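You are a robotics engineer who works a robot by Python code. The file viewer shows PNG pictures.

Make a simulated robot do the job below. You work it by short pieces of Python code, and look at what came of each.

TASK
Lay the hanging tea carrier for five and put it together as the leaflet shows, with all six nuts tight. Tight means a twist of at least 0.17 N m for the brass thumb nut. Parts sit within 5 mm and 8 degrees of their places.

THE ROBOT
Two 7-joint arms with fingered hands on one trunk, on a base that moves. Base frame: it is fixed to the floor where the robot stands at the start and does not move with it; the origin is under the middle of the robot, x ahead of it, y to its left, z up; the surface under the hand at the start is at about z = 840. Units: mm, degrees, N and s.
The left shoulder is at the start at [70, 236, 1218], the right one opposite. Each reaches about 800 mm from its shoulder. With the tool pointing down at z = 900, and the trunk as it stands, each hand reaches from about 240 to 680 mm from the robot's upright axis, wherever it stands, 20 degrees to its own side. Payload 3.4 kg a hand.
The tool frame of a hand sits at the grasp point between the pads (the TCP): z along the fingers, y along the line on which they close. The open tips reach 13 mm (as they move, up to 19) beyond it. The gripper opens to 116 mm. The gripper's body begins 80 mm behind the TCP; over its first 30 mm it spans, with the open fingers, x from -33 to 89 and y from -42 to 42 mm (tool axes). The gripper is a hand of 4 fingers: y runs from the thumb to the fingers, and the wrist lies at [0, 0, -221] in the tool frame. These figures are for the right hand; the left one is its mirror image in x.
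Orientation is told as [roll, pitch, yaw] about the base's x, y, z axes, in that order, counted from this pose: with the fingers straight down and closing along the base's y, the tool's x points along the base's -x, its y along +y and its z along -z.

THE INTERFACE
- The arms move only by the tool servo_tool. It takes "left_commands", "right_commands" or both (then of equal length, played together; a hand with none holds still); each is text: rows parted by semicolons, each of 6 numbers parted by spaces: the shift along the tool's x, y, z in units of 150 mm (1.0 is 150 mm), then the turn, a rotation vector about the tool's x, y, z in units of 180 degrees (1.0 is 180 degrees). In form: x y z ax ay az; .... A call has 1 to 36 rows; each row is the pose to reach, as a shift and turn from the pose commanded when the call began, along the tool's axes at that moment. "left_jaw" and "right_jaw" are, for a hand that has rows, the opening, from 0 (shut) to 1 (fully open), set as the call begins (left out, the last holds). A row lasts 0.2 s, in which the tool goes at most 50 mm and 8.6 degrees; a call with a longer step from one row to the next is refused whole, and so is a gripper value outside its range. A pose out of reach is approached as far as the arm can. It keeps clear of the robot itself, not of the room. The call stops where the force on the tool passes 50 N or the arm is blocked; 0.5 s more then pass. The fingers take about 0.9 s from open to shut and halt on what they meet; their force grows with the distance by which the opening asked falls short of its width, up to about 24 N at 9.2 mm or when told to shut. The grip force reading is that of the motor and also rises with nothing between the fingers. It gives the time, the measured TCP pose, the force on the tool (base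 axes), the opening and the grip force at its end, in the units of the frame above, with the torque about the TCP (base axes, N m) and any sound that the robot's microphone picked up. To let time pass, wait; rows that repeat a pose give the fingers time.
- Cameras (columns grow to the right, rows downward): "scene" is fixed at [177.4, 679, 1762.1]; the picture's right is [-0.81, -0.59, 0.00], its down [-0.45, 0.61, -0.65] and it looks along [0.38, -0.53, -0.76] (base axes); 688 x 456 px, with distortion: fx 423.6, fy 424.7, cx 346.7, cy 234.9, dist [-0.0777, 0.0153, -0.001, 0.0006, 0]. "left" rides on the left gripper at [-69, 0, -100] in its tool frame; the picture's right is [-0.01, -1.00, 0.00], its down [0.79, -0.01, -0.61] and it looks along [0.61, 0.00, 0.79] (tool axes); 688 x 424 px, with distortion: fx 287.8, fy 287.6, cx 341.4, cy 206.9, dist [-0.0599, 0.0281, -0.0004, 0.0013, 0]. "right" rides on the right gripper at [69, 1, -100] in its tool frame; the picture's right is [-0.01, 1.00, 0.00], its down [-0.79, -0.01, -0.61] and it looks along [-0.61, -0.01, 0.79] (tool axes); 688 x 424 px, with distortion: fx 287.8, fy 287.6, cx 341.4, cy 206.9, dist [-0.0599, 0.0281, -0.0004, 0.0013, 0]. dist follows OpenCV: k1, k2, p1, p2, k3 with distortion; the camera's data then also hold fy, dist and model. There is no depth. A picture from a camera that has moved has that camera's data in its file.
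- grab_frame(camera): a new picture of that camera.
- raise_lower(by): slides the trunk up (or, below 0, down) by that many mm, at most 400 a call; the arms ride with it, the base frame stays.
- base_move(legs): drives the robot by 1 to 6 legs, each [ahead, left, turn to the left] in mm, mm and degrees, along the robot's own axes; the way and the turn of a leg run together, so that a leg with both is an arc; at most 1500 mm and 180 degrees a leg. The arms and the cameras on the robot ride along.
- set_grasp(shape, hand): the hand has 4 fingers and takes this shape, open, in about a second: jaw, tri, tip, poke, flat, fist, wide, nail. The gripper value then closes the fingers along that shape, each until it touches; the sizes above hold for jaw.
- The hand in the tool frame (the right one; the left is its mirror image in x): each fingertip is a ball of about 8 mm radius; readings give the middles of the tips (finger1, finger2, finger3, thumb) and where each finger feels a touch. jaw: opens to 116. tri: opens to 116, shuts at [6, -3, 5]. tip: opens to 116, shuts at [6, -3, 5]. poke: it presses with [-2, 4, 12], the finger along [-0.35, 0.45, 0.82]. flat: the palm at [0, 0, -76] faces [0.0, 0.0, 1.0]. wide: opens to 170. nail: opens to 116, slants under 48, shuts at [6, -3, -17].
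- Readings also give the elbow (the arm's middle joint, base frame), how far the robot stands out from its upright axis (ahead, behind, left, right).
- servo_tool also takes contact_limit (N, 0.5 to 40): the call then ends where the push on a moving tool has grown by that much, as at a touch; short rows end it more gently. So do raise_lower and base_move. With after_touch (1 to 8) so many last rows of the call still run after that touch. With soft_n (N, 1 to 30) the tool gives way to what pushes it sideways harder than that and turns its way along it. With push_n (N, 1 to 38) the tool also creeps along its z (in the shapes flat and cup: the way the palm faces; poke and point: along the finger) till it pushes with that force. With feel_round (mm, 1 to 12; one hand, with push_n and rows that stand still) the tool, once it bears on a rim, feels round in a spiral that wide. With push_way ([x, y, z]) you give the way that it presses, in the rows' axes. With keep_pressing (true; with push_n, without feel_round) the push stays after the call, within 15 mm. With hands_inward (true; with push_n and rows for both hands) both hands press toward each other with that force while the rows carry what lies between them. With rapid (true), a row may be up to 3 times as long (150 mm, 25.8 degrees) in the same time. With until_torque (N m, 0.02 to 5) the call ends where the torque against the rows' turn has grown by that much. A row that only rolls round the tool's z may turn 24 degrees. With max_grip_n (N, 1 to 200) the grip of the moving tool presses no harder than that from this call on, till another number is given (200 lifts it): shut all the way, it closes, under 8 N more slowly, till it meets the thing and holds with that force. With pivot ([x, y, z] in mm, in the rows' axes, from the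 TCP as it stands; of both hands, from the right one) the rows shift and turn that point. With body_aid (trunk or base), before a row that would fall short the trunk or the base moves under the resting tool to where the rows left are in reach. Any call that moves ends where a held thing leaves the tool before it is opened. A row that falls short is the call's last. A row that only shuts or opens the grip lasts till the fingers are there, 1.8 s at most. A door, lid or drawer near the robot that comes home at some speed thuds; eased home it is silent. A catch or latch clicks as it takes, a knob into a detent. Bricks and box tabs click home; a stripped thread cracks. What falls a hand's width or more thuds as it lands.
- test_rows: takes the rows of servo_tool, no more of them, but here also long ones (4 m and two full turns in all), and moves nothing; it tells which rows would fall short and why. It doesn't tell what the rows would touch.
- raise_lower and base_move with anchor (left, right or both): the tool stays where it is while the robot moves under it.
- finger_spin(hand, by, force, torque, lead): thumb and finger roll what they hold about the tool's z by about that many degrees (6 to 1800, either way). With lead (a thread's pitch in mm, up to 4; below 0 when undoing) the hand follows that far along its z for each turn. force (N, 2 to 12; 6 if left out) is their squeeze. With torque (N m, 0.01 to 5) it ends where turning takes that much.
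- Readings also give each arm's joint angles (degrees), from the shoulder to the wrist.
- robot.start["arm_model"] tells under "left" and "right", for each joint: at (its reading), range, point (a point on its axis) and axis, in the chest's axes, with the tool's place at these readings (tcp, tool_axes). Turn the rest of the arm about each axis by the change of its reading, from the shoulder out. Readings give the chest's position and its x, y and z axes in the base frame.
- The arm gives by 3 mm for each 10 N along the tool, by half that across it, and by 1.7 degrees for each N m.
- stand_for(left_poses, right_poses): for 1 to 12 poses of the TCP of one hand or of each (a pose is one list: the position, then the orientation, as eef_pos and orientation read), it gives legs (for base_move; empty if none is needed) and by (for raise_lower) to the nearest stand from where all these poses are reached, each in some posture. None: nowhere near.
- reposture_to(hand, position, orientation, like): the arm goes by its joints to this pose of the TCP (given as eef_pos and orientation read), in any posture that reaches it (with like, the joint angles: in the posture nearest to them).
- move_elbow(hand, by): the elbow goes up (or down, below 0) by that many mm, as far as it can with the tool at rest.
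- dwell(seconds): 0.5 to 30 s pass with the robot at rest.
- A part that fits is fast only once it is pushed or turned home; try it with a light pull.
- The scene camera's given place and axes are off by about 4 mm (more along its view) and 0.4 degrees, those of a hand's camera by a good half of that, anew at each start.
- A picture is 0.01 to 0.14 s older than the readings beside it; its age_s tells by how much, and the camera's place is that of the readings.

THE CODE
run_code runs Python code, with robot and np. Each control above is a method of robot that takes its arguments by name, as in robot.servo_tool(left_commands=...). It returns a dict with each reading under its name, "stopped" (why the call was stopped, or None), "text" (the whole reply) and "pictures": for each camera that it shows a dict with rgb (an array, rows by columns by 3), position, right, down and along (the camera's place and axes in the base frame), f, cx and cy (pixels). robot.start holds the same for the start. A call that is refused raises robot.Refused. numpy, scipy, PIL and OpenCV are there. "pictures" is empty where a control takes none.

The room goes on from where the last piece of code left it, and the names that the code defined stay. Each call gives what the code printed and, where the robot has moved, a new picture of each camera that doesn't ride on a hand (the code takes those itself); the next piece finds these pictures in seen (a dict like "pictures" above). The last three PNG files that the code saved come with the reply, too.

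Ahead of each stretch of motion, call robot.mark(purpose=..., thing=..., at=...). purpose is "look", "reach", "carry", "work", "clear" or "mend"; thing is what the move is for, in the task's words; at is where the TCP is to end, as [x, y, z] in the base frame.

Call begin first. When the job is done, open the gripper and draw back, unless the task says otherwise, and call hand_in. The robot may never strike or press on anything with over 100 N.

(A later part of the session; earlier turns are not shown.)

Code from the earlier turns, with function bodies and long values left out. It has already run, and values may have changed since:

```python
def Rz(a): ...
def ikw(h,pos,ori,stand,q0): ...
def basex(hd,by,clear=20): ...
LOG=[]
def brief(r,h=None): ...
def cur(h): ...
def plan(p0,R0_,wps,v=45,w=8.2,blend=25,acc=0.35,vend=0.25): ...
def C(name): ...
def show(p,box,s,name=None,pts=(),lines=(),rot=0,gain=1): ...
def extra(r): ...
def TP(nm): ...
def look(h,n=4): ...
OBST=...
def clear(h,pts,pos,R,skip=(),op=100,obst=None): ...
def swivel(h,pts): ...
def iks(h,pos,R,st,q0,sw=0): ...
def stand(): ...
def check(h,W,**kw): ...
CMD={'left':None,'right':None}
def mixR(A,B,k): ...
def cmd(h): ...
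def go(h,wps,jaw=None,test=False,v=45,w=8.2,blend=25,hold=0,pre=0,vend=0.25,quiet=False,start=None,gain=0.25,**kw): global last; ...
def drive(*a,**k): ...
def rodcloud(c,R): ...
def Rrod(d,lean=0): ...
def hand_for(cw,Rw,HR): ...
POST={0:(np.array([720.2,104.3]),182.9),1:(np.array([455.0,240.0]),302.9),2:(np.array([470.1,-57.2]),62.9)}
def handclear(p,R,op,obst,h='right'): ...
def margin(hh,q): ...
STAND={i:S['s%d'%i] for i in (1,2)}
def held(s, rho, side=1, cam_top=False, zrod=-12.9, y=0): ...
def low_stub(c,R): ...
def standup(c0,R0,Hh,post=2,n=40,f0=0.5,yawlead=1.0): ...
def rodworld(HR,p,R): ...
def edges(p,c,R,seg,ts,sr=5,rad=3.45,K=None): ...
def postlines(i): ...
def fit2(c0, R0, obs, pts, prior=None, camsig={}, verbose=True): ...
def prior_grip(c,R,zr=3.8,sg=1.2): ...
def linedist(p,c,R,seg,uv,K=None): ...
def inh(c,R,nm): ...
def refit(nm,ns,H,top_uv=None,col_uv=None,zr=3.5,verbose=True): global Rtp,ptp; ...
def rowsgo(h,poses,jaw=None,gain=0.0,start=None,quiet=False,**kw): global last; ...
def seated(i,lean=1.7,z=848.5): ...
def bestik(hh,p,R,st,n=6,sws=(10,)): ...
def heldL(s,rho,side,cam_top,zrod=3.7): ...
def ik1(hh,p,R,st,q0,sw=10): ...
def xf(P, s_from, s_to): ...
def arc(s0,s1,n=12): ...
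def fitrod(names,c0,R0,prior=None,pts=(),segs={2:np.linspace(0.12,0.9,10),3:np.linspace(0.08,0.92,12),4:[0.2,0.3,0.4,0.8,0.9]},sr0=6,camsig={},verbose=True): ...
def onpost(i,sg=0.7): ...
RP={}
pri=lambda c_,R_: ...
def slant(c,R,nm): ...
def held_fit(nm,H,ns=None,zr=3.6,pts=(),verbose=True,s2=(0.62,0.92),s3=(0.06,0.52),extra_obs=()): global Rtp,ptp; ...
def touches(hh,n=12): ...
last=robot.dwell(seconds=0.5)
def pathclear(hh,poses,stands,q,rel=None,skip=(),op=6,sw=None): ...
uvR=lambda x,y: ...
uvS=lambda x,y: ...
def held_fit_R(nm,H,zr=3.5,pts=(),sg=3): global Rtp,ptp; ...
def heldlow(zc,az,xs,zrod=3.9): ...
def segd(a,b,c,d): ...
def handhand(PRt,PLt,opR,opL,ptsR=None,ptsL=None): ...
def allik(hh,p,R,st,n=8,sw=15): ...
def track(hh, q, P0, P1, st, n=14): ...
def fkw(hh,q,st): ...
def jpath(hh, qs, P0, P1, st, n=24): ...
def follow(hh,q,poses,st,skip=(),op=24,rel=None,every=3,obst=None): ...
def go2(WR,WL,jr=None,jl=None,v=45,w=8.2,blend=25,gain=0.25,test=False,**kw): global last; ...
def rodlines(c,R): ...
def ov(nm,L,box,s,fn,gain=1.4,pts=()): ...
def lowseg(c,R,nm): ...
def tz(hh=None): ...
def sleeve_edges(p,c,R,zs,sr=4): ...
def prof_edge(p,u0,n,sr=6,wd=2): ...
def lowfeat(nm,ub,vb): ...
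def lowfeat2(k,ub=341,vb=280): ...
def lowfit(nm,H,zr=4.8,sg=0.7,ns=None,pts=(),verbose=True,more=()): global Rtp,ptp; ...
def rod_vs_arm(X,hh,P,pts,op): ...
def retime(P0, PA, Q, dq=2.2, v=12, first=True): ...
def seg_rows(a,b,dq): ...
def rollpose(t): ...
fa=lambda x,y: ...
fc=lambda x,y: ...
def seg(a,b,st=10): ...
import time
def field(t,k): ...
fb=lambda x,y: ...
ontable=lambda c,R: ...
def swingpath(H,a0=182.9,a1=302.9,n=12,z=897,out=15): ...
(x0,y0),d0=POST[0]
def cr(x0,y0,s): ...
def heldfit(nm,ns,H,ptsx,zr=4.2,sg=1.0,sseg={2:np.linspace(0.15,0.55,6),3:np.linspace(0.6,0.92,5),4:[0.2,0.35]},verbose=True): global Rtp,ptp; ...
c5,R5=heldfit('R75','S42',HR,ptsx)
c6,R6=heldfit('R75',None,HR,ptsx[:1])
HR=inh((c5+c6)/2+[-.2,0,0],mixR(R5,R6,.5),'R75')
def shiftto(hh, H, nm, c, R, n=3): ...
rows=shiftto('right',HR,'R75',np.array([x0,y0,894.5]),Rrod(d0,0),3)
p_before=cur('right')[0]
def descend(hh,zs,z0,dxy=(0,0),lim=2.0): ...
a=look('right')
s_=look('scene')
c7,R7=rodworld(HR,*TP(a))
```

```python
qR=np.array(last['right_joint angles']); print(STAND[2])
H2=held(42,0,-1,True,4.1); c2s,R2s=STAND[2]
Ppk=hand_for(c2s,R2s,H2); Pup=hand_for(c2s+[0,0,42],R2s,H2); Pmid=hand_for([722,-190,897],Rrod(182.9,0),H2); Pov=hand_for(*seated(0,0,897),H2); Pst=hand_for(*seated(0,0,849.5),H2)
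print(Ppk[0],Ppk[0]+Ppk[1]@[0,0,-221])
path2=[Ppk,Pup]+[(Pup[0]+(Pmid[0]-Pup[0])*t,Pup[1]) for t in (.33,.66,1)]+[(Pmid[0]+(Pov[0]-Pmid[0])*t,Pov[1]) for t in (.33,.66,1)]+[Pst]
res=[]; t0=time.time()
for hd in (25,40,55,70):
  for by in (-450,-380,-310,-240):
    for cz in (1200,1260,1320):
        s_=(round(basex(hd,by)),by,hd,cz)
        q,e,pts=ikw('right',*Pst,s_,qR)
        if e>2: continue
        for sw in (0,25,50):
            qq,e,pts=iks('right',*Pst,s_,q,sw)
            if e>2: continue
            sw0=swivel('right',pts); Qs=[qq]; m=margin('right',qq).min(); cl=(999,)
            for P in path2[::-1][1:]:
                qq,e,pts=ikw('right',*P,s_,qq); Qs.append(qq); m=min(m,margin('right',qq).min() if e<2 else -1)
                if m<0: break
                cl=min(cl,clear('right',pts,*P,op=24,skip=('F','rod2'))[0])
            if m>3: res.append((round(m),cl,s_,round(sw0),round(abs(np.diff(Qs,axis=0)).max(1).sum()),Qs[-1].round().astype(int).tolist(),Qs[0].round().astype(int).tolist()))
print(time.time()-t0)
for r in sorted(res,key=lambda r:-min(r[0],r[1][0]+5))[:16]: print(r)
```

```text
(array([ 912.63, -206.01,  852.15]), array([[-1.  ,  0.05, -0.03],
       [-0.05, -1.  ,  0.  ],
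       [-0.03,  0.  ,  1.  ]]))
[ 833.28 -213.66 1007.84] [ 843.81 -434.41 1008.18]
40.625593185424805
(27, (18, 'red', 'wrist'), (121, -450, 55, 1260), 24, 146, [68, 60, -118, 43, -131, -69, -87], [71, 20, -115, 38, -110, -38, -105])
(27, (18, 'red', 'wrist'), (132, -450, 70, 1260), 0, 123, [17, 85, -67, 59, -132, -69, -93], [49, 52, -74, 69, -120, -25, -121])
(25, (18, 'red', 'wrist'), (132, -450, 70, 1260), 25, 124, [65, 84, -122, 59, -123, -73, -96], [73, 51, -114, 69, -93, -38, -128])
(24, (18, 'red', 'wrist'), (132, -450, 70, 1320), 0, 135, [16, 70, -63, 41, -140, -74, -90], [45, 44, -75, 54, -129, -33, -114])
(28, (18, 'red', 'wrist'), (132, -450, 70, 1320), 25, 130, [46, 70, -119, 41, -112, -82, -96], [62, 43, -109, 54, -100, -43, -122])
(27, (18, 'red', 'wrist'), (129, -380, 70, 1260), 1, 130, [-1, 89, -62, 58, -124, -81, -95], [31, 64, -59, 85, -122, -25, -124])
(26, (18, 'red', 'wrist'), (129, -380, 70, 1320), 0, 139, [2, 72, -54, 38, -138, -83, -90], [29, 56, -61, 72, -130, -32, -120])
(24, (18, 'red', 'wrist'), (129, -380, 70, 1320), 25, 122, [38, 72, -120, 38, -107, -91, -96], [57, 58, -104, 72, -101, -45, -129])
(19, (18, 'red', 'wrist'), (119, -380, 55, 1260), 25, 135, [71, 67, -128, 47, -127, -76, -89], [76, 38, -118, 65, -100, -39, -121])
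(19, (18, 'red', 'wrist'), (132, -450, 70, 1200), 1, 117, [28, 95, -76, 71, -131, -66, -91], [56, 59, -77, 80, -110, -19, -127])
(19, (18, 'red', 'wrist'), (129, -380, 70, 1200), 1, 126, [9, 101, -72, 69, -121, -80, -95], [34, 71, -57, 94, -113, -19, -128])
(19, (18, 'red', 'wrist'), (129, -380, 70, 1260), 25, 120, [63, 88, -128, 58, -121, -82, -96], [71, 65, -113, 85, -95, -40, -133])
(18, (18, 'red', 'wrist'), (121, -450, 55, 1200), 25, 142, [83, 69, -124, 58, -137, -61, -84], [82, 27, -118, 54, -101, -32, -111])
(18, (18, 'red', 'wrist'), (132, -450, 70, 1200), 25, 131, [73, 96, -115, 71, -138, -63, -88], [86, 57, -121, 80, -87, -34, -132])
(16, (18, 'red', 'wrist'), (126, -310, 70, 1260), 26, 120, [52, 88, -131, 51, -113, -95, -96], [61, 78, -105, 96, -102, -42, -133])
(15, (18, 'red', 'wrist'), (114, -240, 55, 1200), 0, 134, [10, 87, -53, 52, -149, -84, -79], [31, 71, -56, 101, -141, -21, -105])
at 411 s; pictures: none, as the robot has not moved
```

```python
st=stand(); pr,Rr=cmd('right'); OBST['F']=rodcloud(*seated(0,1.5,849))
WRt=(np.r_[st[:2],0]+Rz(st[2])@[480,-250,1220],Rz(-8)@Rr)
W=[(pr-45*Rr[:,2]+[0,0,8],Rr),WRt]
pos,rot=plan(pr,Rr,W,v=42,w=8,blend=25)
Q,_=follow('right',qR,list(zip(pos,rot)),st,op=26,every=2)
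check('right',W,v=42)
robot.mark(purpose='clear',thing='carrier arm on the far post',at=WRt[0].round().tolist())
go('right',W,jaw=26,pre=2,v=42)
s_=look('scene'); print(s_)
ov(s_,rodlines(*seated(0,1.5,849))+postlines(0),(290,175,360,250),13,'c.png',gain=1.2)
```

```text
0 [ 646.   83. 1011.] [  67.   11. -122.   35. -119.  -49.  -99.] e 0 sw 29 (10, 'F', 'dist') 
2 [ 647.   22. 1038.] [  74.   30. -121.   64. -117.  -44. -111.] e 0 sw 26 (47, 'hub', 'wrist') 
4 [ 646.  -41. 1085.] [  81.   48. -121.   86. -117.  -38. -116.] e 0 sw 24 (71, 'rod2', 'wrist') 
6 [ 644. -105. 1131.] [  90.   64. -125.  102. -122.  -35. -114.] e 0 sw 22 (85, 'rod2', 'back') 
8 [ 643. -169. 1178.] [ 104.   81. -132.  113. -138.  -30.  -99.] e 0 sw 16 (106, 'rod2', 'prox') 
10 [ 641. -218. 1214.] [ 105.   96. -124.  119. -164.  -29.  -74.] e 0 sw 7 (134, 'rod2', 'dist') 
11 [ 641. -226. 1220.] [  94.   98. -112.  120. -164.  -30.  -73.] e 0 sw 8 (139, 'rod2', 'dist') 
t 416.3 stopped None base [104.6, -296.6, 35.0] chest z 1319.6
right [642.1, -225.2, 1217.2] [87.9, 46.5, -6.0] F [1.0, 0.4, 0.2] T [0.0, -0.02, 0.02] w 27.4 g 0.0 q [92.8, 98.1, -111.0, 119.2, -164.8, -30.9, -72.4]
  err [ 0.91  0.87 -2.8 ]
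S46
at 416 s; pictures: scene, c.png
```

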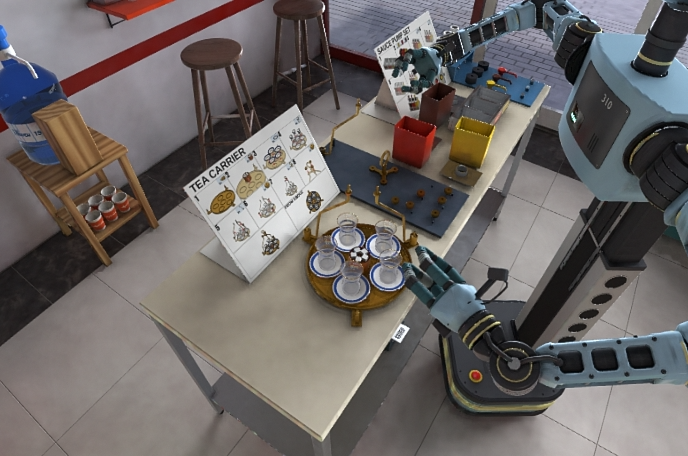

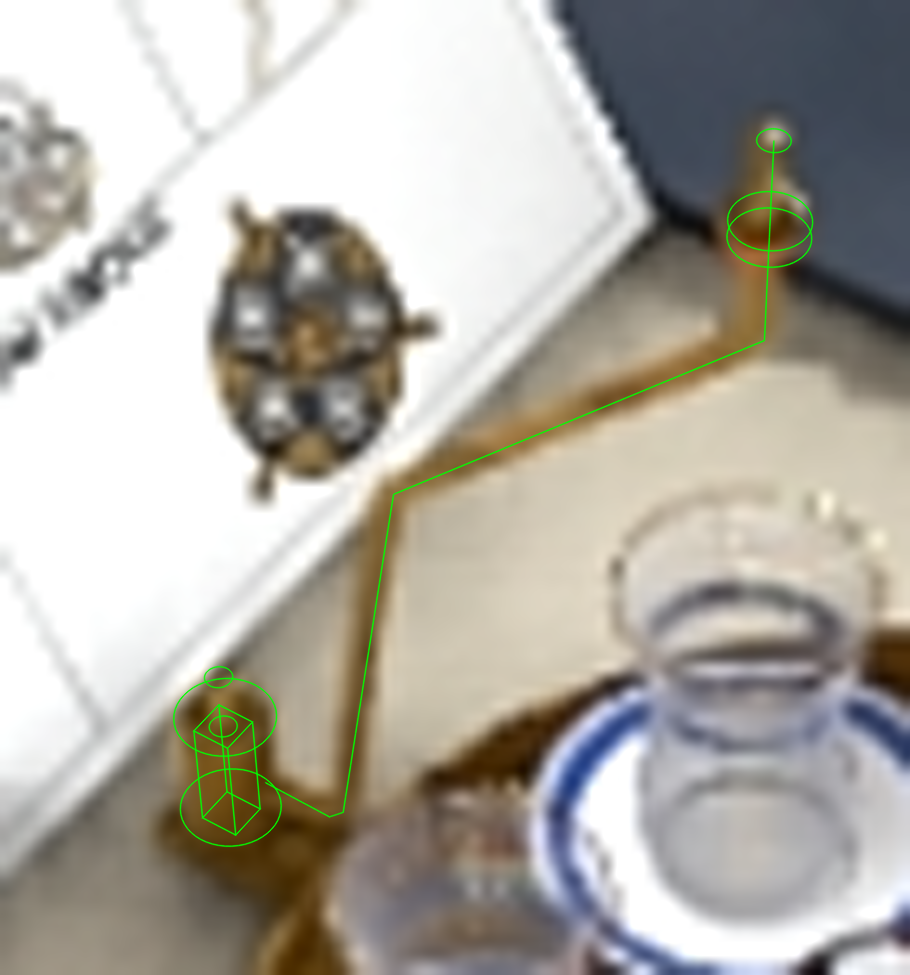

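```python
RP[0]=fitrod(['S46'],*seated(0,1.5,849),prior=onpost(0)); OBST['F']=rodcloud(*RP[0])
st=stand(); qL=np.array(last['left_joint angles']); PLn=cur('left')
HL=heldL(42,0,1,True,4.0); relL=rodcloud(*HL)
PB=[hand_for(*seated(0,0,849.5),HL)]+swingpath(HL,n=12)+[hand_for(*seated(1,0,849.5),HL)]
res=[]; t0=time.time()
for hd in (-40,-30,-20,-10):
  for by in (40,90,140):
    for bx in (-10,25,60):
      for cz in (1280,1320,1360):
        s_=(bx,by,hd,cz); P0=xf(PLn,st,s_); qq=qL
        for t in (.33,.66,1): qq,e,pts=ikw('left',P0[0]+(PB[0][0]-P0[0])*t,mixR(P0[1],PB[0][1],t),s_,qq)
        if e>2: continue
        sw0=swivel('left',pts); Qs=[qq]; m=margin('left',qq).min(); dm=999
        for P in PB[1:]:
            qq,e,pts=ikw('left',*P,s_,qq); Qs.append(qq); m=min(m,margin('left',qq).min() if e<2 else -1)
            dm=min(dm,segd(pts[3]*[1,1,0],pts[5]*[1,1,0],np.array([bx,by,0.]),np.array([bx,by,1.])))
            if m<0: break
        if m>=0: res.append((round(m),round(dm),s_,round(sw0),round(abs(np.diff(Qs,axis=0)).max(1).sum()),Qs[0].round().astype(int).tolist(),Qs[-1].round().astype(int).tolist(),round(swivel('left',pts))))
print(time.time()-t0)
for r in sorted(res,key=lambda r:-min(r[0],(r[1]-170)/4))[:16]: print(r)
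```

```text
rms 0.4 bot [721.  103.7 853.7] +- [0.8 1.2 4.5] z_rod [-2.5  3. ] dir 187.8 +- [3.7 0.8 5. ] cam [-0.1 -0.1  0. ]
{'S46': 19} tip [ 580.6  100.2 1115.3] collar [ 581.6   99.1 1094.1]
10.670056581497192
(1, 300, (-10, 90, -20, 1280), 42, 242, [69, 36, -124, 34, 42, 79, 98], [13, 25, -58, 105, 114, 112, -43], -56)
(0, 313, (-10, 40, -40, 1320), 70, 287, [60, 63, -136, 42, 59, 93, 85], [-23, 38, -29, 117, 113, 112, -28], -50)
(0, 279, (25, 40, -40, 1320), 67, 286, [68, 70, -141, 58, 54, 88, 77], [-29, 33, -30, 119, 106, 112, -29], -63)
(0, 279, (25, 40, -40, 1360), 77, 245, [54, 61, -138, 44, 63, 95, 78], [-25, 32, -33, 110, 109, 112, -22], -62)
(0, 245, (60, 40, -40, 1320), 65, 287, [74, 76, -145, 70, 51, 84, 72], [-33, 29, -31, 120, 100, 113, -29], -79)
(0, 245, (60, 40, -40, 1360), 77, 247, [60, 66, -142, 58, 60, 91, 70], [-30, 28, -33, 111, 102, 112, -22], -78)
(0, 303, (-10, 90, -40, 1280), 52, 327, [75, 71, -134, 61, 47, 79, 85], [-16, 31, -31, 120, 107, 113, -41], -62)
(0, 303, (-10, 90, -40, 1320), 62, 272, [65, 63, -134, 49, 56, 85, 83], [-15, 31, -34, 111, 109, 113, -34], -60)
(0, 302, (-10, 90, -40, 1360), 71, 241, [51, 52, -131, 30, 63, 91, 86], [-12, 29, -37, 102, 111, 112, -26], -60)
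(0, 270, (25, 90, -40, 1320), 59, 267, [70, 69, -137, 64, 53, 80, 76], [-20, 26, -34, 114, 102, 113, -35], -72)
(0, 270, (25, 90, -40, 1360), 68, 237, [59, 60, -135, 51, 60, 86, 76], [-18, 25, -36, 105, 105, 112, -27], -71)
(0, 237, (60, 90, -40, 1320), 58, 268, [74, 74, -140, 75, 51, 77, 70], [-24, 22, -35, 115, 96, 113, -35], -85)
(0, 237, (60, 90, -40, 1360), 67, 228, [63, 65, -138, 64, 58, 83, 68], [-22, 21, -37, 106, 99, 113, -27], -84)
(0, 294, (-10, 140, -40, 1280), 47, 286, [76, 68, -131, 64, 48, 72, 83], [-8, 23, -35, 113, 103, 113, -45], -68)
(0, 293, (-10, 140, -40, 1320), 55, 248, [67, 60, -131, 53, 55, 78, 82], [-7, 23, -37, 105, 106, 113, -38], -68)
(0, 292, (-10, 140, -40, 1360), 62, 222, [55, 51, -129, 37, 61, 84, 83], [-5, 21, -39, 96, 108, 112, -30], -67)
at 416 s; pictures: none, as the robot has not moved
```

```python
RP[0]=seated(0,1.2,849.3); OBST['F']=rodcloud(*RP[0])
res=[]; t0=time.time()
for rho in (8,15):
 HL=heldL(42,rho,1,True,4.0); PB=[hand_for(*seated(0,0,849.5),HL)]+swingpath(HL,n=10)+[hand_for(*seated(1,0,849.5),HL)]
 for hd in (-30,-15):
  for by in (60,120):
    for bx in (20,60,100):
      for cz in (1280,1320,1360):
        s_=(bx,by,hd,cz); q,e,pts=ikw('left',*PB[0],s_,np.array([50,40,-65,40,-10,85,105.]))
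        if e>2: continue
        for sw in (0,25):
            qq,e,pts=iks('left',*PB[0],s_,q,sw)
            if e>2: continue
            sw0=swivel('left',pts); Qs=[qq]; m=margin('left',qq).min(); dm=999
            for P in PB[1:]:
                qq,e,pts=ikw('left',*P,s_,qq); Qs.append(qq); m=min(m,margin('left',qq).min() if e<2 else -1)
                dm=min(dm,segd(pts[3]*[1,1,0],pts[5]*[1,1,0],np.array([bx,by,0.]),np.array([bx,by,1.])))
                if m<0: break
            if m>=0: res.append((round(m),round(dm),rho,s_,round(sw0),round(abs(np.diff(Qs,axis=0)).max(1).sum()),Qs[0].round().astype(int).tolist(),Qs[-1].round().astype(int).tolist(),round(swivel('left',pts))))
 print(rho,PB[0][1][:,2],PB[-1][1][:,2],handclear(*PB[-1],6,{k:OBST[k] for k in ('P2','g5','g3','g4','g1')},'left'),handclear(*PB[0],24,{k:OBST[k] for k in ('P2','g5','g3','g4','g2','leaf1')},'left'))
print(time.time()-t0)
for r in sorted(res,key=lambda r:-min(r[0],(r[1]-160)/4))[:16]: print(r)
```

```text
8 [-0.05 -0.99 -0.09] [ 0.89  0.45 -0.09] [(24, 'g3', 'prox'), (35, 'g5', 'dist'), (81, 'P2', 'cam')] [(21, 'g4', 'prox'), (44, 'g2', 'dist'), (70, 'g5', 'prox')]
15 [-0.14 -0.97 -0.18] [ 0.91  0.36 -0.18] [(29, 'g3', 'prox'), (38, 'g5', 'dist'), (85, 'P2', 'cam')] [(23, 'g4', 'prox'), (45, 'g2', 'dist'), (75, 'g5', 'prox')]
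22.457062244415283
(19, 225, 8, (20, 120, -30, 1360), 0, 214, [39, 44, -62, 35, -9, 76, 104], [-18, 8, -31, 103, 93, 89, -36], -94)
(14, 231, 8, (60, 60, -30, 1360), 0, 213, [20, 55, -44, 53, -14, 75, 104], [-24, 25, -38, 112, 100, 100, -30], -84)
(12, 259, 15, (20, 120, -30, 1360), 0, 231, [45, 42, -66, 29, -15, 81, 107], [-10, 26, -46, 110, 112, 100, -34], -71)
(11, 214, 8, (60, 60, -15, 1320), 0, 224, [50, 42, -75, 45, -10, 74, 109], [-17, 17, -44, 113, 96, 88, -43], -90)
(11, 221, 15, (60, 120, -30, 1360), 0, 219, [32, 53, -58, 54, -16, 69, 108], [-17, 22, -46, 112, 104, 100, -34], -85)
(15, 194, 8, (60, 120, -30, 1360), 1, 201, [28, 53, -56, 57, -8, 66, 103], [-23, 6, -34, 105, 88, 91, -34], -104)
(8, 273, 8, (20, 60, -30, 1360), 0, 216, [37, 45, -57, 28, -13, 86, 103], [-13, 33, -44, 110, 112, 104, -28], -63)
(8, 255, 8, (20, 60, -15, 1280), -1, 249, [58, 36, -78, 32, -10, 81, 113], [-6, 22, -46, 117, 106, 93, -49], -75)
(7, 188, 8, (100, 60, -15, 1320), -1, 215, [42, 50, -69, 63, -12, 66, 109], [-19, 20, -50, 116, 93, 95, -41], -94)
(6, 224, 8, (60, 120, -15, 1360), 24, 219, [58, 26, -106, 28, 18, 76, 98], [6, 16, -67, 95, 110, 107, -33], -71)
(6, 229, 15, (60, 60, -15, 1320), 0, 238, [54, 39, -77, 40, -16, 79, 112], [-9, 29, -53, 120, 110, 95, -42], -74)
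(11, 183, 15, (100, 60, -15, 1360), -1, 221, [45, 42, -73, 49, -18, 74, 108], [-27, 17, -42, 114, 93, 81, -36], -103)
(5, 226, 8, (60, 120, -30, 1320), 0, 217, [25, 59, -50, 68, -10, 62, 108], [-12, 21, -48, 113, 101, 108, -40], -82)
(9, 180, 15, (100, 120, -30, 1360), 0, 220, [20, 58, -49, 69, -18, 62, 108], [-25, 16, -44, 113, 95, 97, -34], -102)
(4, 265, 8, (20, 120, -30, 1320), 0, 218, [37, 53, -60, 51, -9, 69, 108], [-4, 26, -49, 111, 109, 109, -39], -69)
(4, 186, 8, (100, 120, -30, 1320), 0, 218, [11, 63, -40, 80, -11, 56, 106], [-19, 17, -48, 114, 92, 107, -40], -96)
at 416 s; pictures: none, as the robot has not moved
```

```python
SB=(35,100,-30,1365); st=stand()
qL=np.array(last['left_joint angles']); qR=np.array(last['right_joint angles'])
s1=st[:3]+(1365,)
for s_ in arc(s1,SB,7):
    out=[]
    for hh,q in (('left',qL),('right',qR)):
        p,R,pts=fkw(hh,q,s_); out.append((p.round().tolist(),clear(hh,pts,p,R,op=26)[0]))
    print(np.round(s_),round(basex(s_[2],s_[1])-s_[0]),out)
```

```text
[ 105. -297.   35. 1365.] 13 [([334.0, 260.0, 1254.0], (284, 'P2', 'dist')), ([644.0, -231.0, 1264.0], (169, 'rod2', 'dist'))]
[  62. -240.   24. 1365.] 62 [([392.0, 264.0, 1254.0], (253, 'P2', 'dist')), ([604.0, -277.0, 1264.0], (207, 'rod2', 'dist'))]
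[  31. -177.   13. 1365.] 104 [([449.0, 256.0, 1254.0], (222, 'P2', 'dist')), ([557.0, -315.0, 1264.0], (233, 'yellow', 'wrist'))]
[  12. -108.    2. 1365.] 138 [([505.0, 238.0, 1254.0], (184, 'F', 'dist')), ([502.0, -343.0, 1264.0], (242, 'yellow', 'wrist'))]
[   6.  -38.   -8. 1365.] 124 [([555.0, 210.0, 1254.0], (149, 'F', 'dist')), ([444.0, -361.0, 1264.0], (248, 'yellow', 'prox'))]
[  14.   32.  -19. 1365.] 100 [([600.0, 173.0, 1254.0], (124, 'F', 'dist')), ([383.0, -367.0, 1264.0], (266, 'yellow', 'prox'))]
[  35.  100.  -30. 1365.] 68 [([637.0, 128.0, 1254.0], (108, 'F', 'prox')), ([323.0, -361.0, 1264.0], (292, 'yellow', 'dist'))]
at 416 s; pictures: none, as the robot has not moved
```

```python
HL=heldL(42,8,1,True,4.0); PG=hand_for(*RP[0],HL)
robot.mark(purpose='reach',thing='carrier arm on the far post (to move it to the left post)',at=PG[0].round().tolist())
last=robot.raise_lower(by=45); LOG.append(last['text']); drive(*SB[:3])
st=stand(); qL=np.array(last['left_joint angles'])
Ppre=(PG[0]-30*PG[1][:,2],PG[1]); W=[(Ppre[0]-25*PG[1][:,2]+[0,0,50],PG[1]),Ppre]
pos,rot=plan(*cur('left'),W,v=42); Q,PT_=follow('left',qL,list(zip(pos,rot)),st,op=26,every=2)
print(PT_[-1][3], iks('left',*Ppre,st,Q[-1],0)[2][3], iks('left',*Ppre,st,Q[-1],0)[0])
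```

```text
leg [-55.14 421.5 ] -65.0
t 421.2 stopped None base [22.6, 102.0, -28.0] chest z 1365.4
left [624.2, 151.8, 1252.7] [90.2, -47.2, -175.7] F [-0.3, -0.9, 0.6] T [-0.01, 0.01, -0.01] w 0.5 g 7.5 q [100.9, 89.2, -120.7, 94.1, 13.4, 55.0, 112.8]
right [326.8, -347.3, 1262.8] [87.8, 46.5, -69.2] F [0.6, 0.4, -0.3] T [-0.03, 0.03, -0.02] w 27.4 g 0.0 q [89.4, 98.0, -107.8, 119.1, -163.8, -31.1, -73.3]
  >> cut short: leg 1
0 [ 626.  152. 1240.] [  99.   87. -122.   91.   15.   57.  110.] e 0 sw 16 (107, 'F', 'dist') 
2 [ 632.  155. 1178.] [  92.   78. -126.   81.   23.   64.  100.] e 0 sw 27 (69, 'F', 'dist') 
4 [ 640.  157. 1106.] [  79.   65. -128.   63.   31.   74.   92.] e 0 sw 40 (48, 'F', 'dist') 
6 [ 645.  147. 1037.] [  64.   50. -126.   41.   38.   83.   90.] e 0 sw 51 (35, 'F', 'dist') 
8 [ 644.  134. 1009.] [  57.   42. -125.   27.   41.   87.   91.] e 0 sw 53 (18, 'g4', 'prox') 
[ 427.15  340.09 1232.88] [ 406.35  352.16 1206.95] [ 39.86  42.31 -61.25  26.92 -11.75  84.23 101.98]
at 421 s; pictures: scene
```

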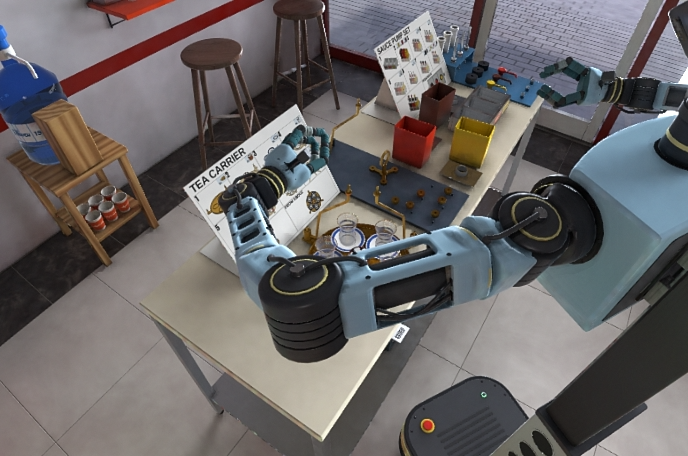

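```python
print(LOG[-1]); print([ (i,t[t.find('cut short'):][:80]) for i,t in enumerate(LOG) if 'cut short' in t])
```

```text
time: 421.2
left_eef_pos: [624.2, 151.8, 1252.7]
left_orientation: [90.2, -47.2, -175.7]
left_ft_force: [-0.3, -0.9, 0.6]
left_wrist_torque: [-0.01, 0.01, -0.01]
left_grip_width: 0.5
left_finger_force: 7.5
left_shape: jaw
left_fingertips: [[-19.6, 7.1, 4.7], [18.6, 6.4, 3.1], [19.1, -5.9, 2.9], [-19.3, -4.4, 2.7]]
left_joint angles: [100.9, 89.2, -120.7, 94.1, 13.4, 55.0, 112.8]
left_elbow: [352.8, 506.5, 1355.1]
right_eef_pos: [326.8, -347.3, 1262.8]
right_orientation: [87.8, 46.5, -69.2]
right_ft_force: [0.6, 0.4, -0.3]
right_wrist_torque: [-0.03, 0.03, -0.02]
right_grip_width: 27.4
right_finger_force: 0.0
right_shape: jaw
right_fingertips: [[19.0, 21.0, 4.4], [-19.2, 20.9, 4.2], [-19.4, -20.9, 5.3], [18.5, -21.7, 4.3]]
right_joint angles: [89.4, 98.0, -107.8, 119.1, -163.8, -31.1, -73.3]
right_elbow: [-164.9, -374.3, 1355.4]
trunk travel left (down, up): [-872.0, 68.0]
robot x, y, heading: [22.6, 102.0, -28.0]
stands out: [539.0, 263.0, 576.0, 571.0]
chest position: [24.5, 103.3, 1365.4]
chest axes: [[0.8827, -0.47, -0.0014], [0.47, 0.8827, -0.0007], [0.0015, 0.0, 1.0]]
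cut short: leg 1
[(45, 'cut short: leg 1'), (79, 'cut short: leg 1'), (120, 'cut short: leg 1'), (129, 'cut short: leg 1'), (160, 'cut short: leg 1')]
at 421 s; pictures: none, as the robot has not moved
```

```python
PB=[hand_for(*seated(0,0,849.5),HL)]+swingpath(HL,n=12)+[hand_for(*seated(1,0,849.5),HL)]; relL=rodcloud(*HL)
for dz in (0,-20,-40):
  s_=st[:3]+(st[3]+dz,)
  for sw in (0,-20,25):
    qq,e,pts=iks('left',*PB[0],s_,np.array([40,42,-61,27,-12,84,102.]),sw); Qs=[qq]; m=margin('left',qq).min(); dm=999
    for P in PB[1:]:
        qq,e,pts=ikw('left',*P,s_,qq); Qs.append(qq); m=min(m,margin('left',qq).min() if e<2 else -1); dm=min(dm,segd(pts[3]*[1,1,0],pts[5]*[1,1,0],np.array([st[0],st[1],0.]),np.array([st[0],st[1],1.])))
    print(dz,sw,round(m),round(dm),round(abs(np.diff(Qs,axis=0)).max(1).sum()),Qs[0].round(),Qs[-1].round())
qq,e,pts=iks('left',*PB[0],st,np.array([40,42,-61,27,-12,84,102.]),0)
Q,_=follow('left',qq,PB[1:],st,skip=('F',),op=6,rel=relL,every=1)
```

```text
0 0 20 228 217 [ 42.  40. -65.  28. -10.  81. 103.] [-19.  10. -32. 103.  94.  88. -34.]
0 -20 0 122 276 [ 37.  37. -42.  28. -30.  83. 107.] [-30. -20.  -9. 103.  65.  59. -29.]
0 25 0 270 210 [ 50.  41. -94.  28.  16.  81.  97.] [  2.  29. -58. 103. 117. 111. -28.]
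-20 0 15 250 216 [ 40.  47. -63.  40. -10.  76. 106.] [-12.  20. -41. 107. 103.  98. -37.]
-20 -20 0 121 275 [ 32.  42. -39.  39. -30.  78. 112.] [ -31.  -20.  -11.  107. -114.  -58.  147.]
-20 25 0 269 212 [ 53.  48. -96.  39.  16.  76.  97.] [ -1.  29. -55. 107. 115. 111. -32.]
-40 0 8 261 219 [ 39.  51. -60.  47. -11.  72. 108.] [ -8.  25. -47. 112. 108. 105. -39.]
-40 -20 0 120 258 [ 30.  45. -36.  47. -30.  75. 115.] [ -32.  -20.  -13.  112. -112.  -58.  143.]
-40 25 0 268 223 [ 56.  53. -97.  47.  16.  73.  98.] [ -1.  30. -54. 112. 113. 111. -36.]
0 [ 646.  105. 1055.] [ 40.  53. -63.  50.  -8.  71. 108.] e 0 sw 2 (68, 'g4', 'prox') (38, 'leaf1')
1 [ 646.  122. 1055.] [ 30.  61. -59.  65.   0.  58. 103.] e 0 sw 6 (67, 'g4', 'prox') (38, 'leaf1')
2 [ 644.  140. 1055.] [ 19.  68. -52.  77.  13.  46.  94.] e 0 sw 10 (67, 'g4', 'prox') (34, 'g4')
3 [ 637.  158. 1055.] [  4.  72. -43.  88.  31.  37.  78.] e 0 sw 14 (68, 'g4', 'prox') (31, 'g4')
4 [ 627.  174. 1055.] [-13.  74. -31.  98.  54.  33.  55.] e 0 sw 16 (72, 'g4', 'prox') (32, 'g4')
5 [ 613.  188. 1055.] [-28.  73. -19. 107.  78.  34.  30.] e 0 sw 15 (71, 'g5', 'prox') (38, 'g4')
6 [ 596.  198. 1055.] [-37.  68. -13. 114.  95.  38.   9.] e 0 sw 9 (68, 'g5', 'prox') (47, 'g4')
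7 [ 577.  204. 1055.] [-39.  60. -12. 120. 105.  45.  -8.] e 0 sw -2 (67, 'g5', 'prox') (59, 'g4')
8 [ 558.  206. 1055.] [-37.  51. -16. 123. 109.  53. -21.] e 0 sw -20 (67, 'g5', 'prox') (51, 'g5')
9 [ 539.  204. 1055.] [-34.  41. -21. 124. 108.  62. -30.] e 0 sw -43 (67, 'g5', 'prox') (38, 'g5')
10 [ 521.  198. 1055.] [-30.  31. -26. 123. 104.  71. -36.] e 0 sw -66 (67, 'g5', 'prox') (27, 'g5')
11 [ 505.  188. 1055.] [-25.  21. -30. 119.  99.  80. -41.] e 0 sw -82 (71, 'g5', 'prox') (22, 'g5')
12 [ 492.  176. 1055.] [-20.  11. -32. 113.  94.  89. -43.] e 0 sw -92 (67, 'P2', 'prox') (23, 'g5')
13 [ 492.  175. 1008.] [-19.  10. -32. 103.  94.  88. -34.] e 0 sw -92 (24, 'g3', 'prox') (16, 'g5')
at 421 s; pictures: none, as the robot has not moved
```

```python
e0=np.array(last['left_elbow'])
for sw in (5,-5,-15,-25,-35):
    q,e,pts=iks('left',*cur('left'),st,qL,sw); el=pts[3]; qs=q.copy()
    for P in list(zip(pos,rot))+[PG]: q,e,pts=ikw('left',*P,st,q)
    print(sw,qs.round(),(el-e0).round(),'->',round(swivel('left',pts)),q.round())
```

```text
5 [ -8.  84.  -7.  93.   3.  54. 120.] [-10.  -1. -26.] -> -24 [ 34.  37. -37.  31. -34.  82. 107.]
-5 [-10.  76.   1.  93.  -9.  55. 128.] [-17.  -3. -57.] -> -27 [ 33.  36. -33.  31. -37.  82. 108.]
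-15 [ -8.  69.   6.  93. -20.  57. 136.] [-24. -11. -88.] -> -33 [ 32.  35. -27.  31. -43.  83. 109.]
-25 [ -5.  61.  10.  93. -31.  60. 143.] [ -30.  -23. -118.] -> -39 [ 31.  33. -20.  31. -49.  84. 110.]
-35 [ -2.  54.  14.  93. -42.  64. 150.] [ -33.  -41. -146.] -> -46 [ 31.  32. -13.  31. -56.  86. 111.]
at 421 s; pictures: none, as the robot has not moved
```

```python
h='left'; check('left',W,v=42)
go('left',W,jaw=26,v=42,max_grip_n=8)
qL=np.array(last['left_joint angles']); q0,e,p0=ikw('left',*cur('left'),stand(),qL); q1,e,p1=iks('left',*cur('left'),stand(),qL,2)
print(swivel('left',p0),q1.round(),p1[3]-p0[3],last['left_elbow'])
```

```text
t 424.5 stopped None base [22.6, 102.1, -28.0] chest z 1364.6
left [647.3, 135.0, 1008.6] [82.2, -46.2, -177.3] F [0.4, -0.1, -0.7] T [-0.02, -0.03, 0.0] w 27.2 g 0.0 q [55.6, 42.3, -118.5, 26.7, 36.3, 86.5, 92.0]
  err [ 3.32  0.85 -0.48]
48.741791175077985 [ 43.  40. -66.  21.  -8.  87. 101.] [-11.78   5.71 -15.18] [426.5, 344.7, 1229.7]
at 424 s; pictures: scene
```

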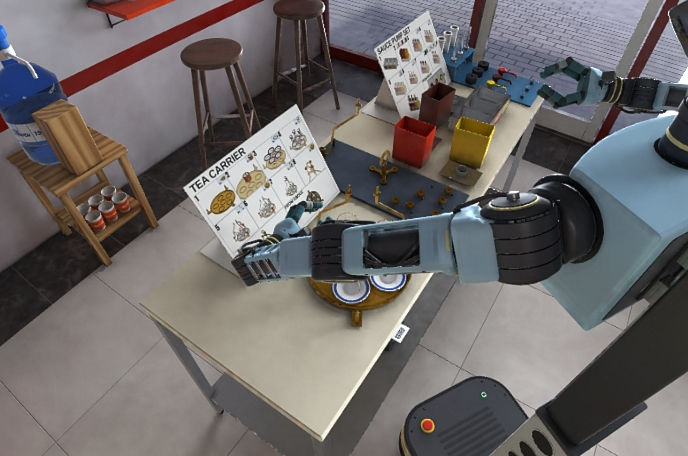

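```python
last=robot.move_elbow(hand='left',by=-19); LOG.append(last['text']); brief(last,'left'); extra(last); CMD['left']=None
qL=np.array(last['left_joint angles']); q0,e,p0=ikw('left',*cur('left'),stand(),qL); print(swivel('left',p0),last['left_elbow'])
a=look('left'); print(a)
c1,R1=fitrod([a,'S46'],*RP[0],prior=onpost(0)); slant(c1,R1,a)
ov(a,rodlines(c1,R1)+postlines(0),(0,0,688,424),2,'a.png')
```

```text
t 425.9 stopped None base [22.6, 102.1, -28.0] chest z 1364.4
left [647.4, 134.9, 1008.8] [82.2, -46.2, -177.2] F [0.5, -0.5, 1.1] T [0.0, -0.02, 0.02] w 27.2 g 0.1 q [45.9, 43.8, -82.7, 27.2, 6.5, 83.9, 98.0]
17.95440110221441 [413.7, 352.7, 1216.5]
L79
rms 0.51 bot [721.9 103.5 851.2] +- [1.1 1.4 3.3] z_rod [-2.6  4.4] dir 191.1 +- [4.9 0.9 7.4] cam [-0.8 -0.2 -0.   0.1  0.   0. ]
{'L79': 21, 'S46': 17} tip [ 582.3   98.8 1113.2] collar [ 583.2   97.1 1092.1]
slant in tool [array([-19. ,  -2.9,  34.4]), array([19. , -2.6, 32.8])] s 38.1
at 426 s; pictures: scene, a.png
```

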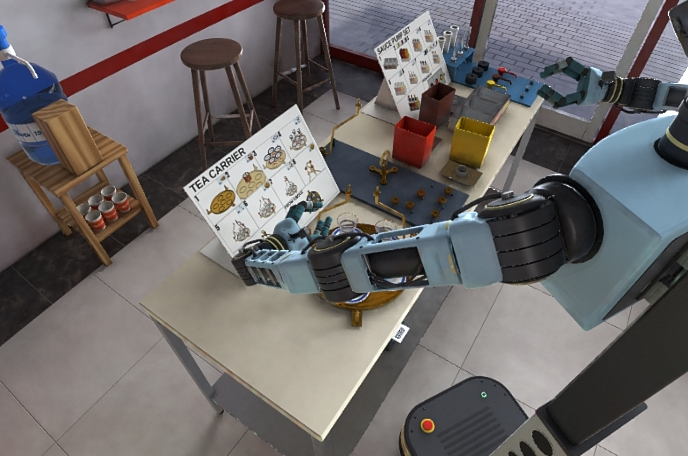

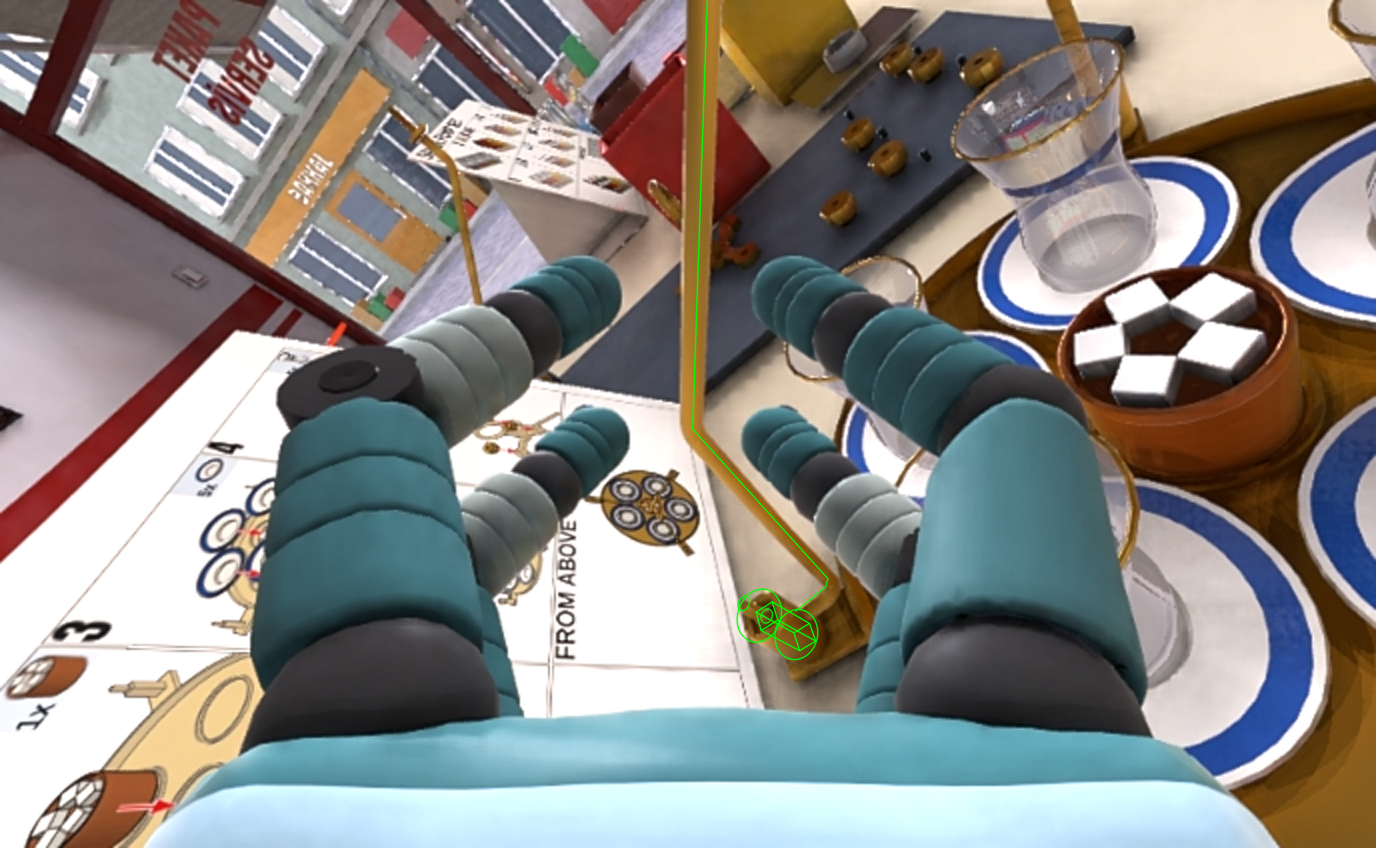

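```python
last=robot.move_elbow(hand='left',by=-11); LOG.append(last['text']); brief(last,'left'); extra(last); CMD['left']=None
qL=np.array(last['left_joint angles']); q0,e,p0=ikw('left',*cur('left'),stand(),qL); print(swivel('left',p0),last['left_elbow'])
a=look('left'); print(a)
def onpost2(i,sl=1.0,sd=2.0):
    def f(c,R):
        d=POST[i][1]; Q=Rz(d).T@R; yaw=np.degrees(np.arctan2(Q[1,0],Q[0,0]))
        return list(((c+R@[0,0,15])[:2]-POST[i][0])/0.7)+[(c[2]-849.2)/0.7,yaw/sd,np.degrees(Q[1,2])/sl,(np.degrees(Q[0,2])-1.3)/1.0]
    return f
c1,R1=fitrod([a,'S46'],*RP[0],prior=onpost2(0),camsig={a:1.0}); slant(c1,R1,a)
E=edges(C(a),c1,R1,3,np.linspace(0.05,0.85,15),sr=3); print([(round(float(e[1]),2),round(float(e[4]),3),round(e[5])) for e in E])
ov(a,rodlines(c1,R1)+postlines(0),(330,270,440,345),10,'a.png'); show(C(a),(330,270,440,345),10,'b.png',gain=1.5)
```

```text
t 426.9 stopped None base [22.6, 102.1, -28.0] chest z 1364.4
left [647.3, 134.8, 1008.7] [82.2, -46.2, -177.3] F [-0.4, 0.9, -0.3] T [0.03, -0.02, 0.04] w 27.2 g 0.0 q [42.0, 43.0, -68.7, 27.1, -5.3, 83.9, 100.7]
5.858714341983892 [410.8, 351.4, 1211.0]
L80
rms 0.48 bot [720.7 104.3 849.1] +- [0.6 0.7 0.6] z_rod [-1.4  0.4] dir 183.5 +- [0.8 0.2 1.5] cam [-1.  -0.4 -0.   0.1  0.   0. ]
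{'L80': 21, 'S46': 18} tip [ 584.4   98.1 1112.9] collar [ 585.    98.  1091.6]
slant in tool [array([-19. ,  -2.8,  34.1]), array([19. , -2.7, 34. ])] s 39.4
[(0.05, 0.925, 33), (0.11, 1.01, 73), (0.16, 1.034, 46), (0.22, 1.038, 46), (0.28, 1.042, 44), (0.34, 1.036, 41), (0.39, 1.001, 65), (0.45, 0.93, 43), (0.51, 1.048, 58), (0.56, 1.044, 50), (0.62, 1.045, 44), (0.68, 1.051, 42), (0.74, 1.03, 21), (0.79, 0.985, 27), (0.85, 1.026, 37)]
at 427 s; pictures: scene, a.png, b.png
```

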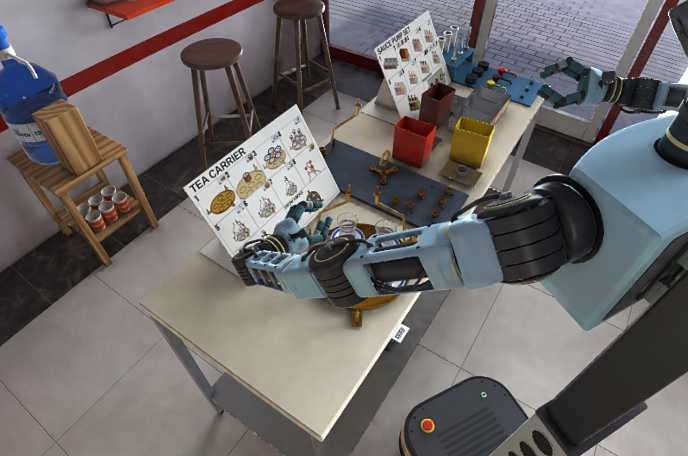

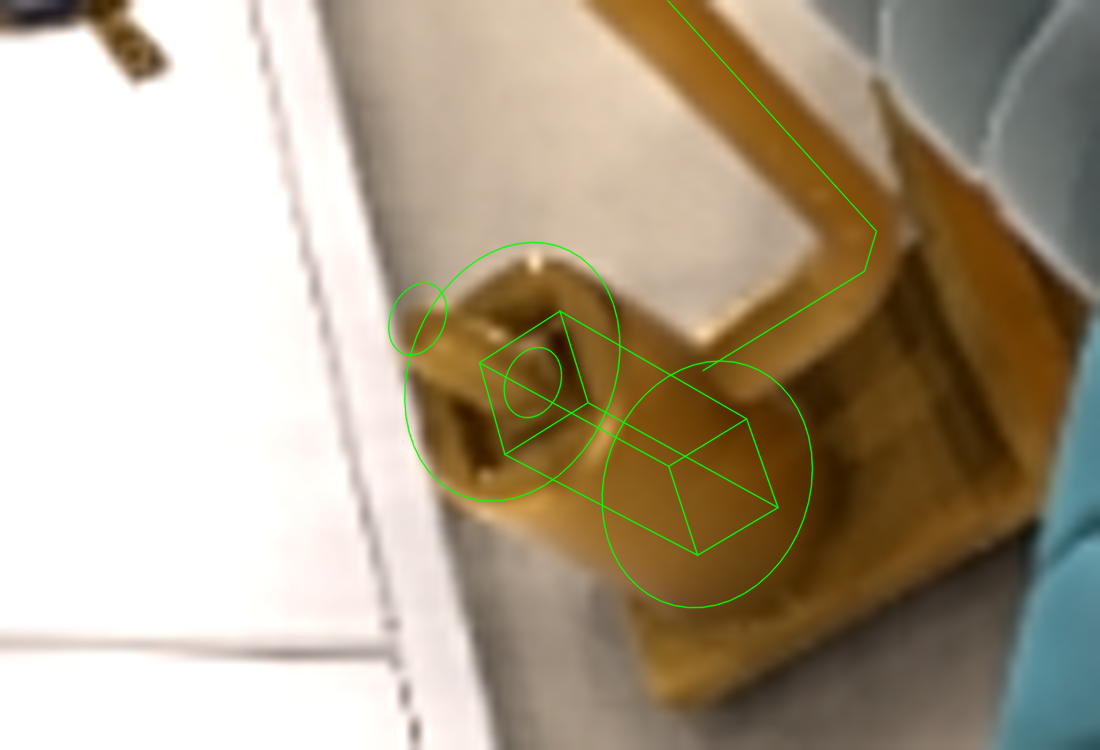

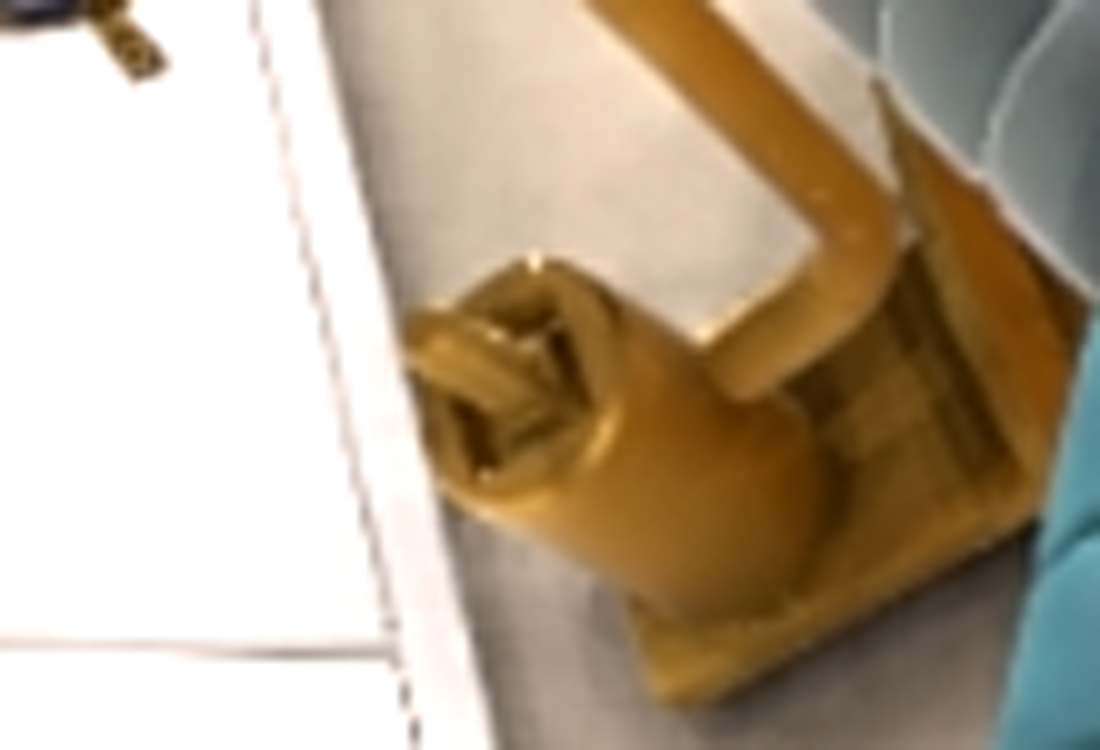

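```python
pl,Rl=cur('left'); tgt=pl+Rl@[-2.0,-2.6,29.0]
go('left',[(tgt,Rl)],jaw=18,v=9,vend=0.2); print('err in tool',Rl.T@(cur('left')[0]-tgt))
a=look('left'); print(a)
c2,R2=fitrod([a,'L80','S46'],c1,R1,prior=onpost2(0,2,3),camsig={a:0.7,'L80':0.7},sr0=4); slant(c2,R2,a)
E=edges(C(a),c2,R2,3,np.r_[0.04,0.07,0.1,np.linspace(0.25,0.33,4),np.linspace(0.55,0.8,8)],sr=3); print([(round(float(e[1]),2),round(float(e[4]),3),round(e[5])) for e in E])
ov(a,rodlines(c2,R2),(170,0,520,380),3,'a.png')
```

```text
t 428.3 stopped None base [22.6, 102.1, -28.0] chest z 1364.4
left [640.3, 107.2, 1006.0] [82.2, -46.2, -177.3] F [0.3, -0.1, -0.6] T [-0.01, 0.0, 0.0] w 17.4 g 0.1 q [40.7, 44.2, -68.3, 34.9, -5.0, 77.5, 100.6]
  err [-2.26  1.03  0.36]
err in tool [-1.79 -1.48 -0.95]
L81
rms 0.56 bot [721.4 104.  849.4] +- [0.7 0.7 0.6] z_rod [-1.8  1.7] dir 186.1 +- [1.  0.2 1.9] cam [-0.8 -0.1 -0.2 -0.3 -0.3  0.1  0.2  0.2 -0.1]
{'L81': 21, 'L80': 21, 'S46': 18} tip [ 583.9   97.9 1112.6] collar [ 584.6   97.3 1091.3]
slant in tool [array([-19. ,   1.6,   6.7]), array([19. ,  1.9,  6.1])] s 43.7
[(0.04, 0.981, 103), (0.07, 0.974, 102), (0.1, 0.967, 82), (0.25, 1.079, 26), (0.28, 1.056, 23), (0.3, 1.048, 23), (0.33, 1.046, 29), (0.55, 0.989, 47), (0.59, 0.978, 63), (0.62, 0.984, 63), (0.66, 0.978, 68), (0.69, 0.966, 56), (0.73, 0.975, 49), (0.76, 1.032, 37), (0.8, 0.987, 31)]
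at 428 s; pictures: scene, a.png
```

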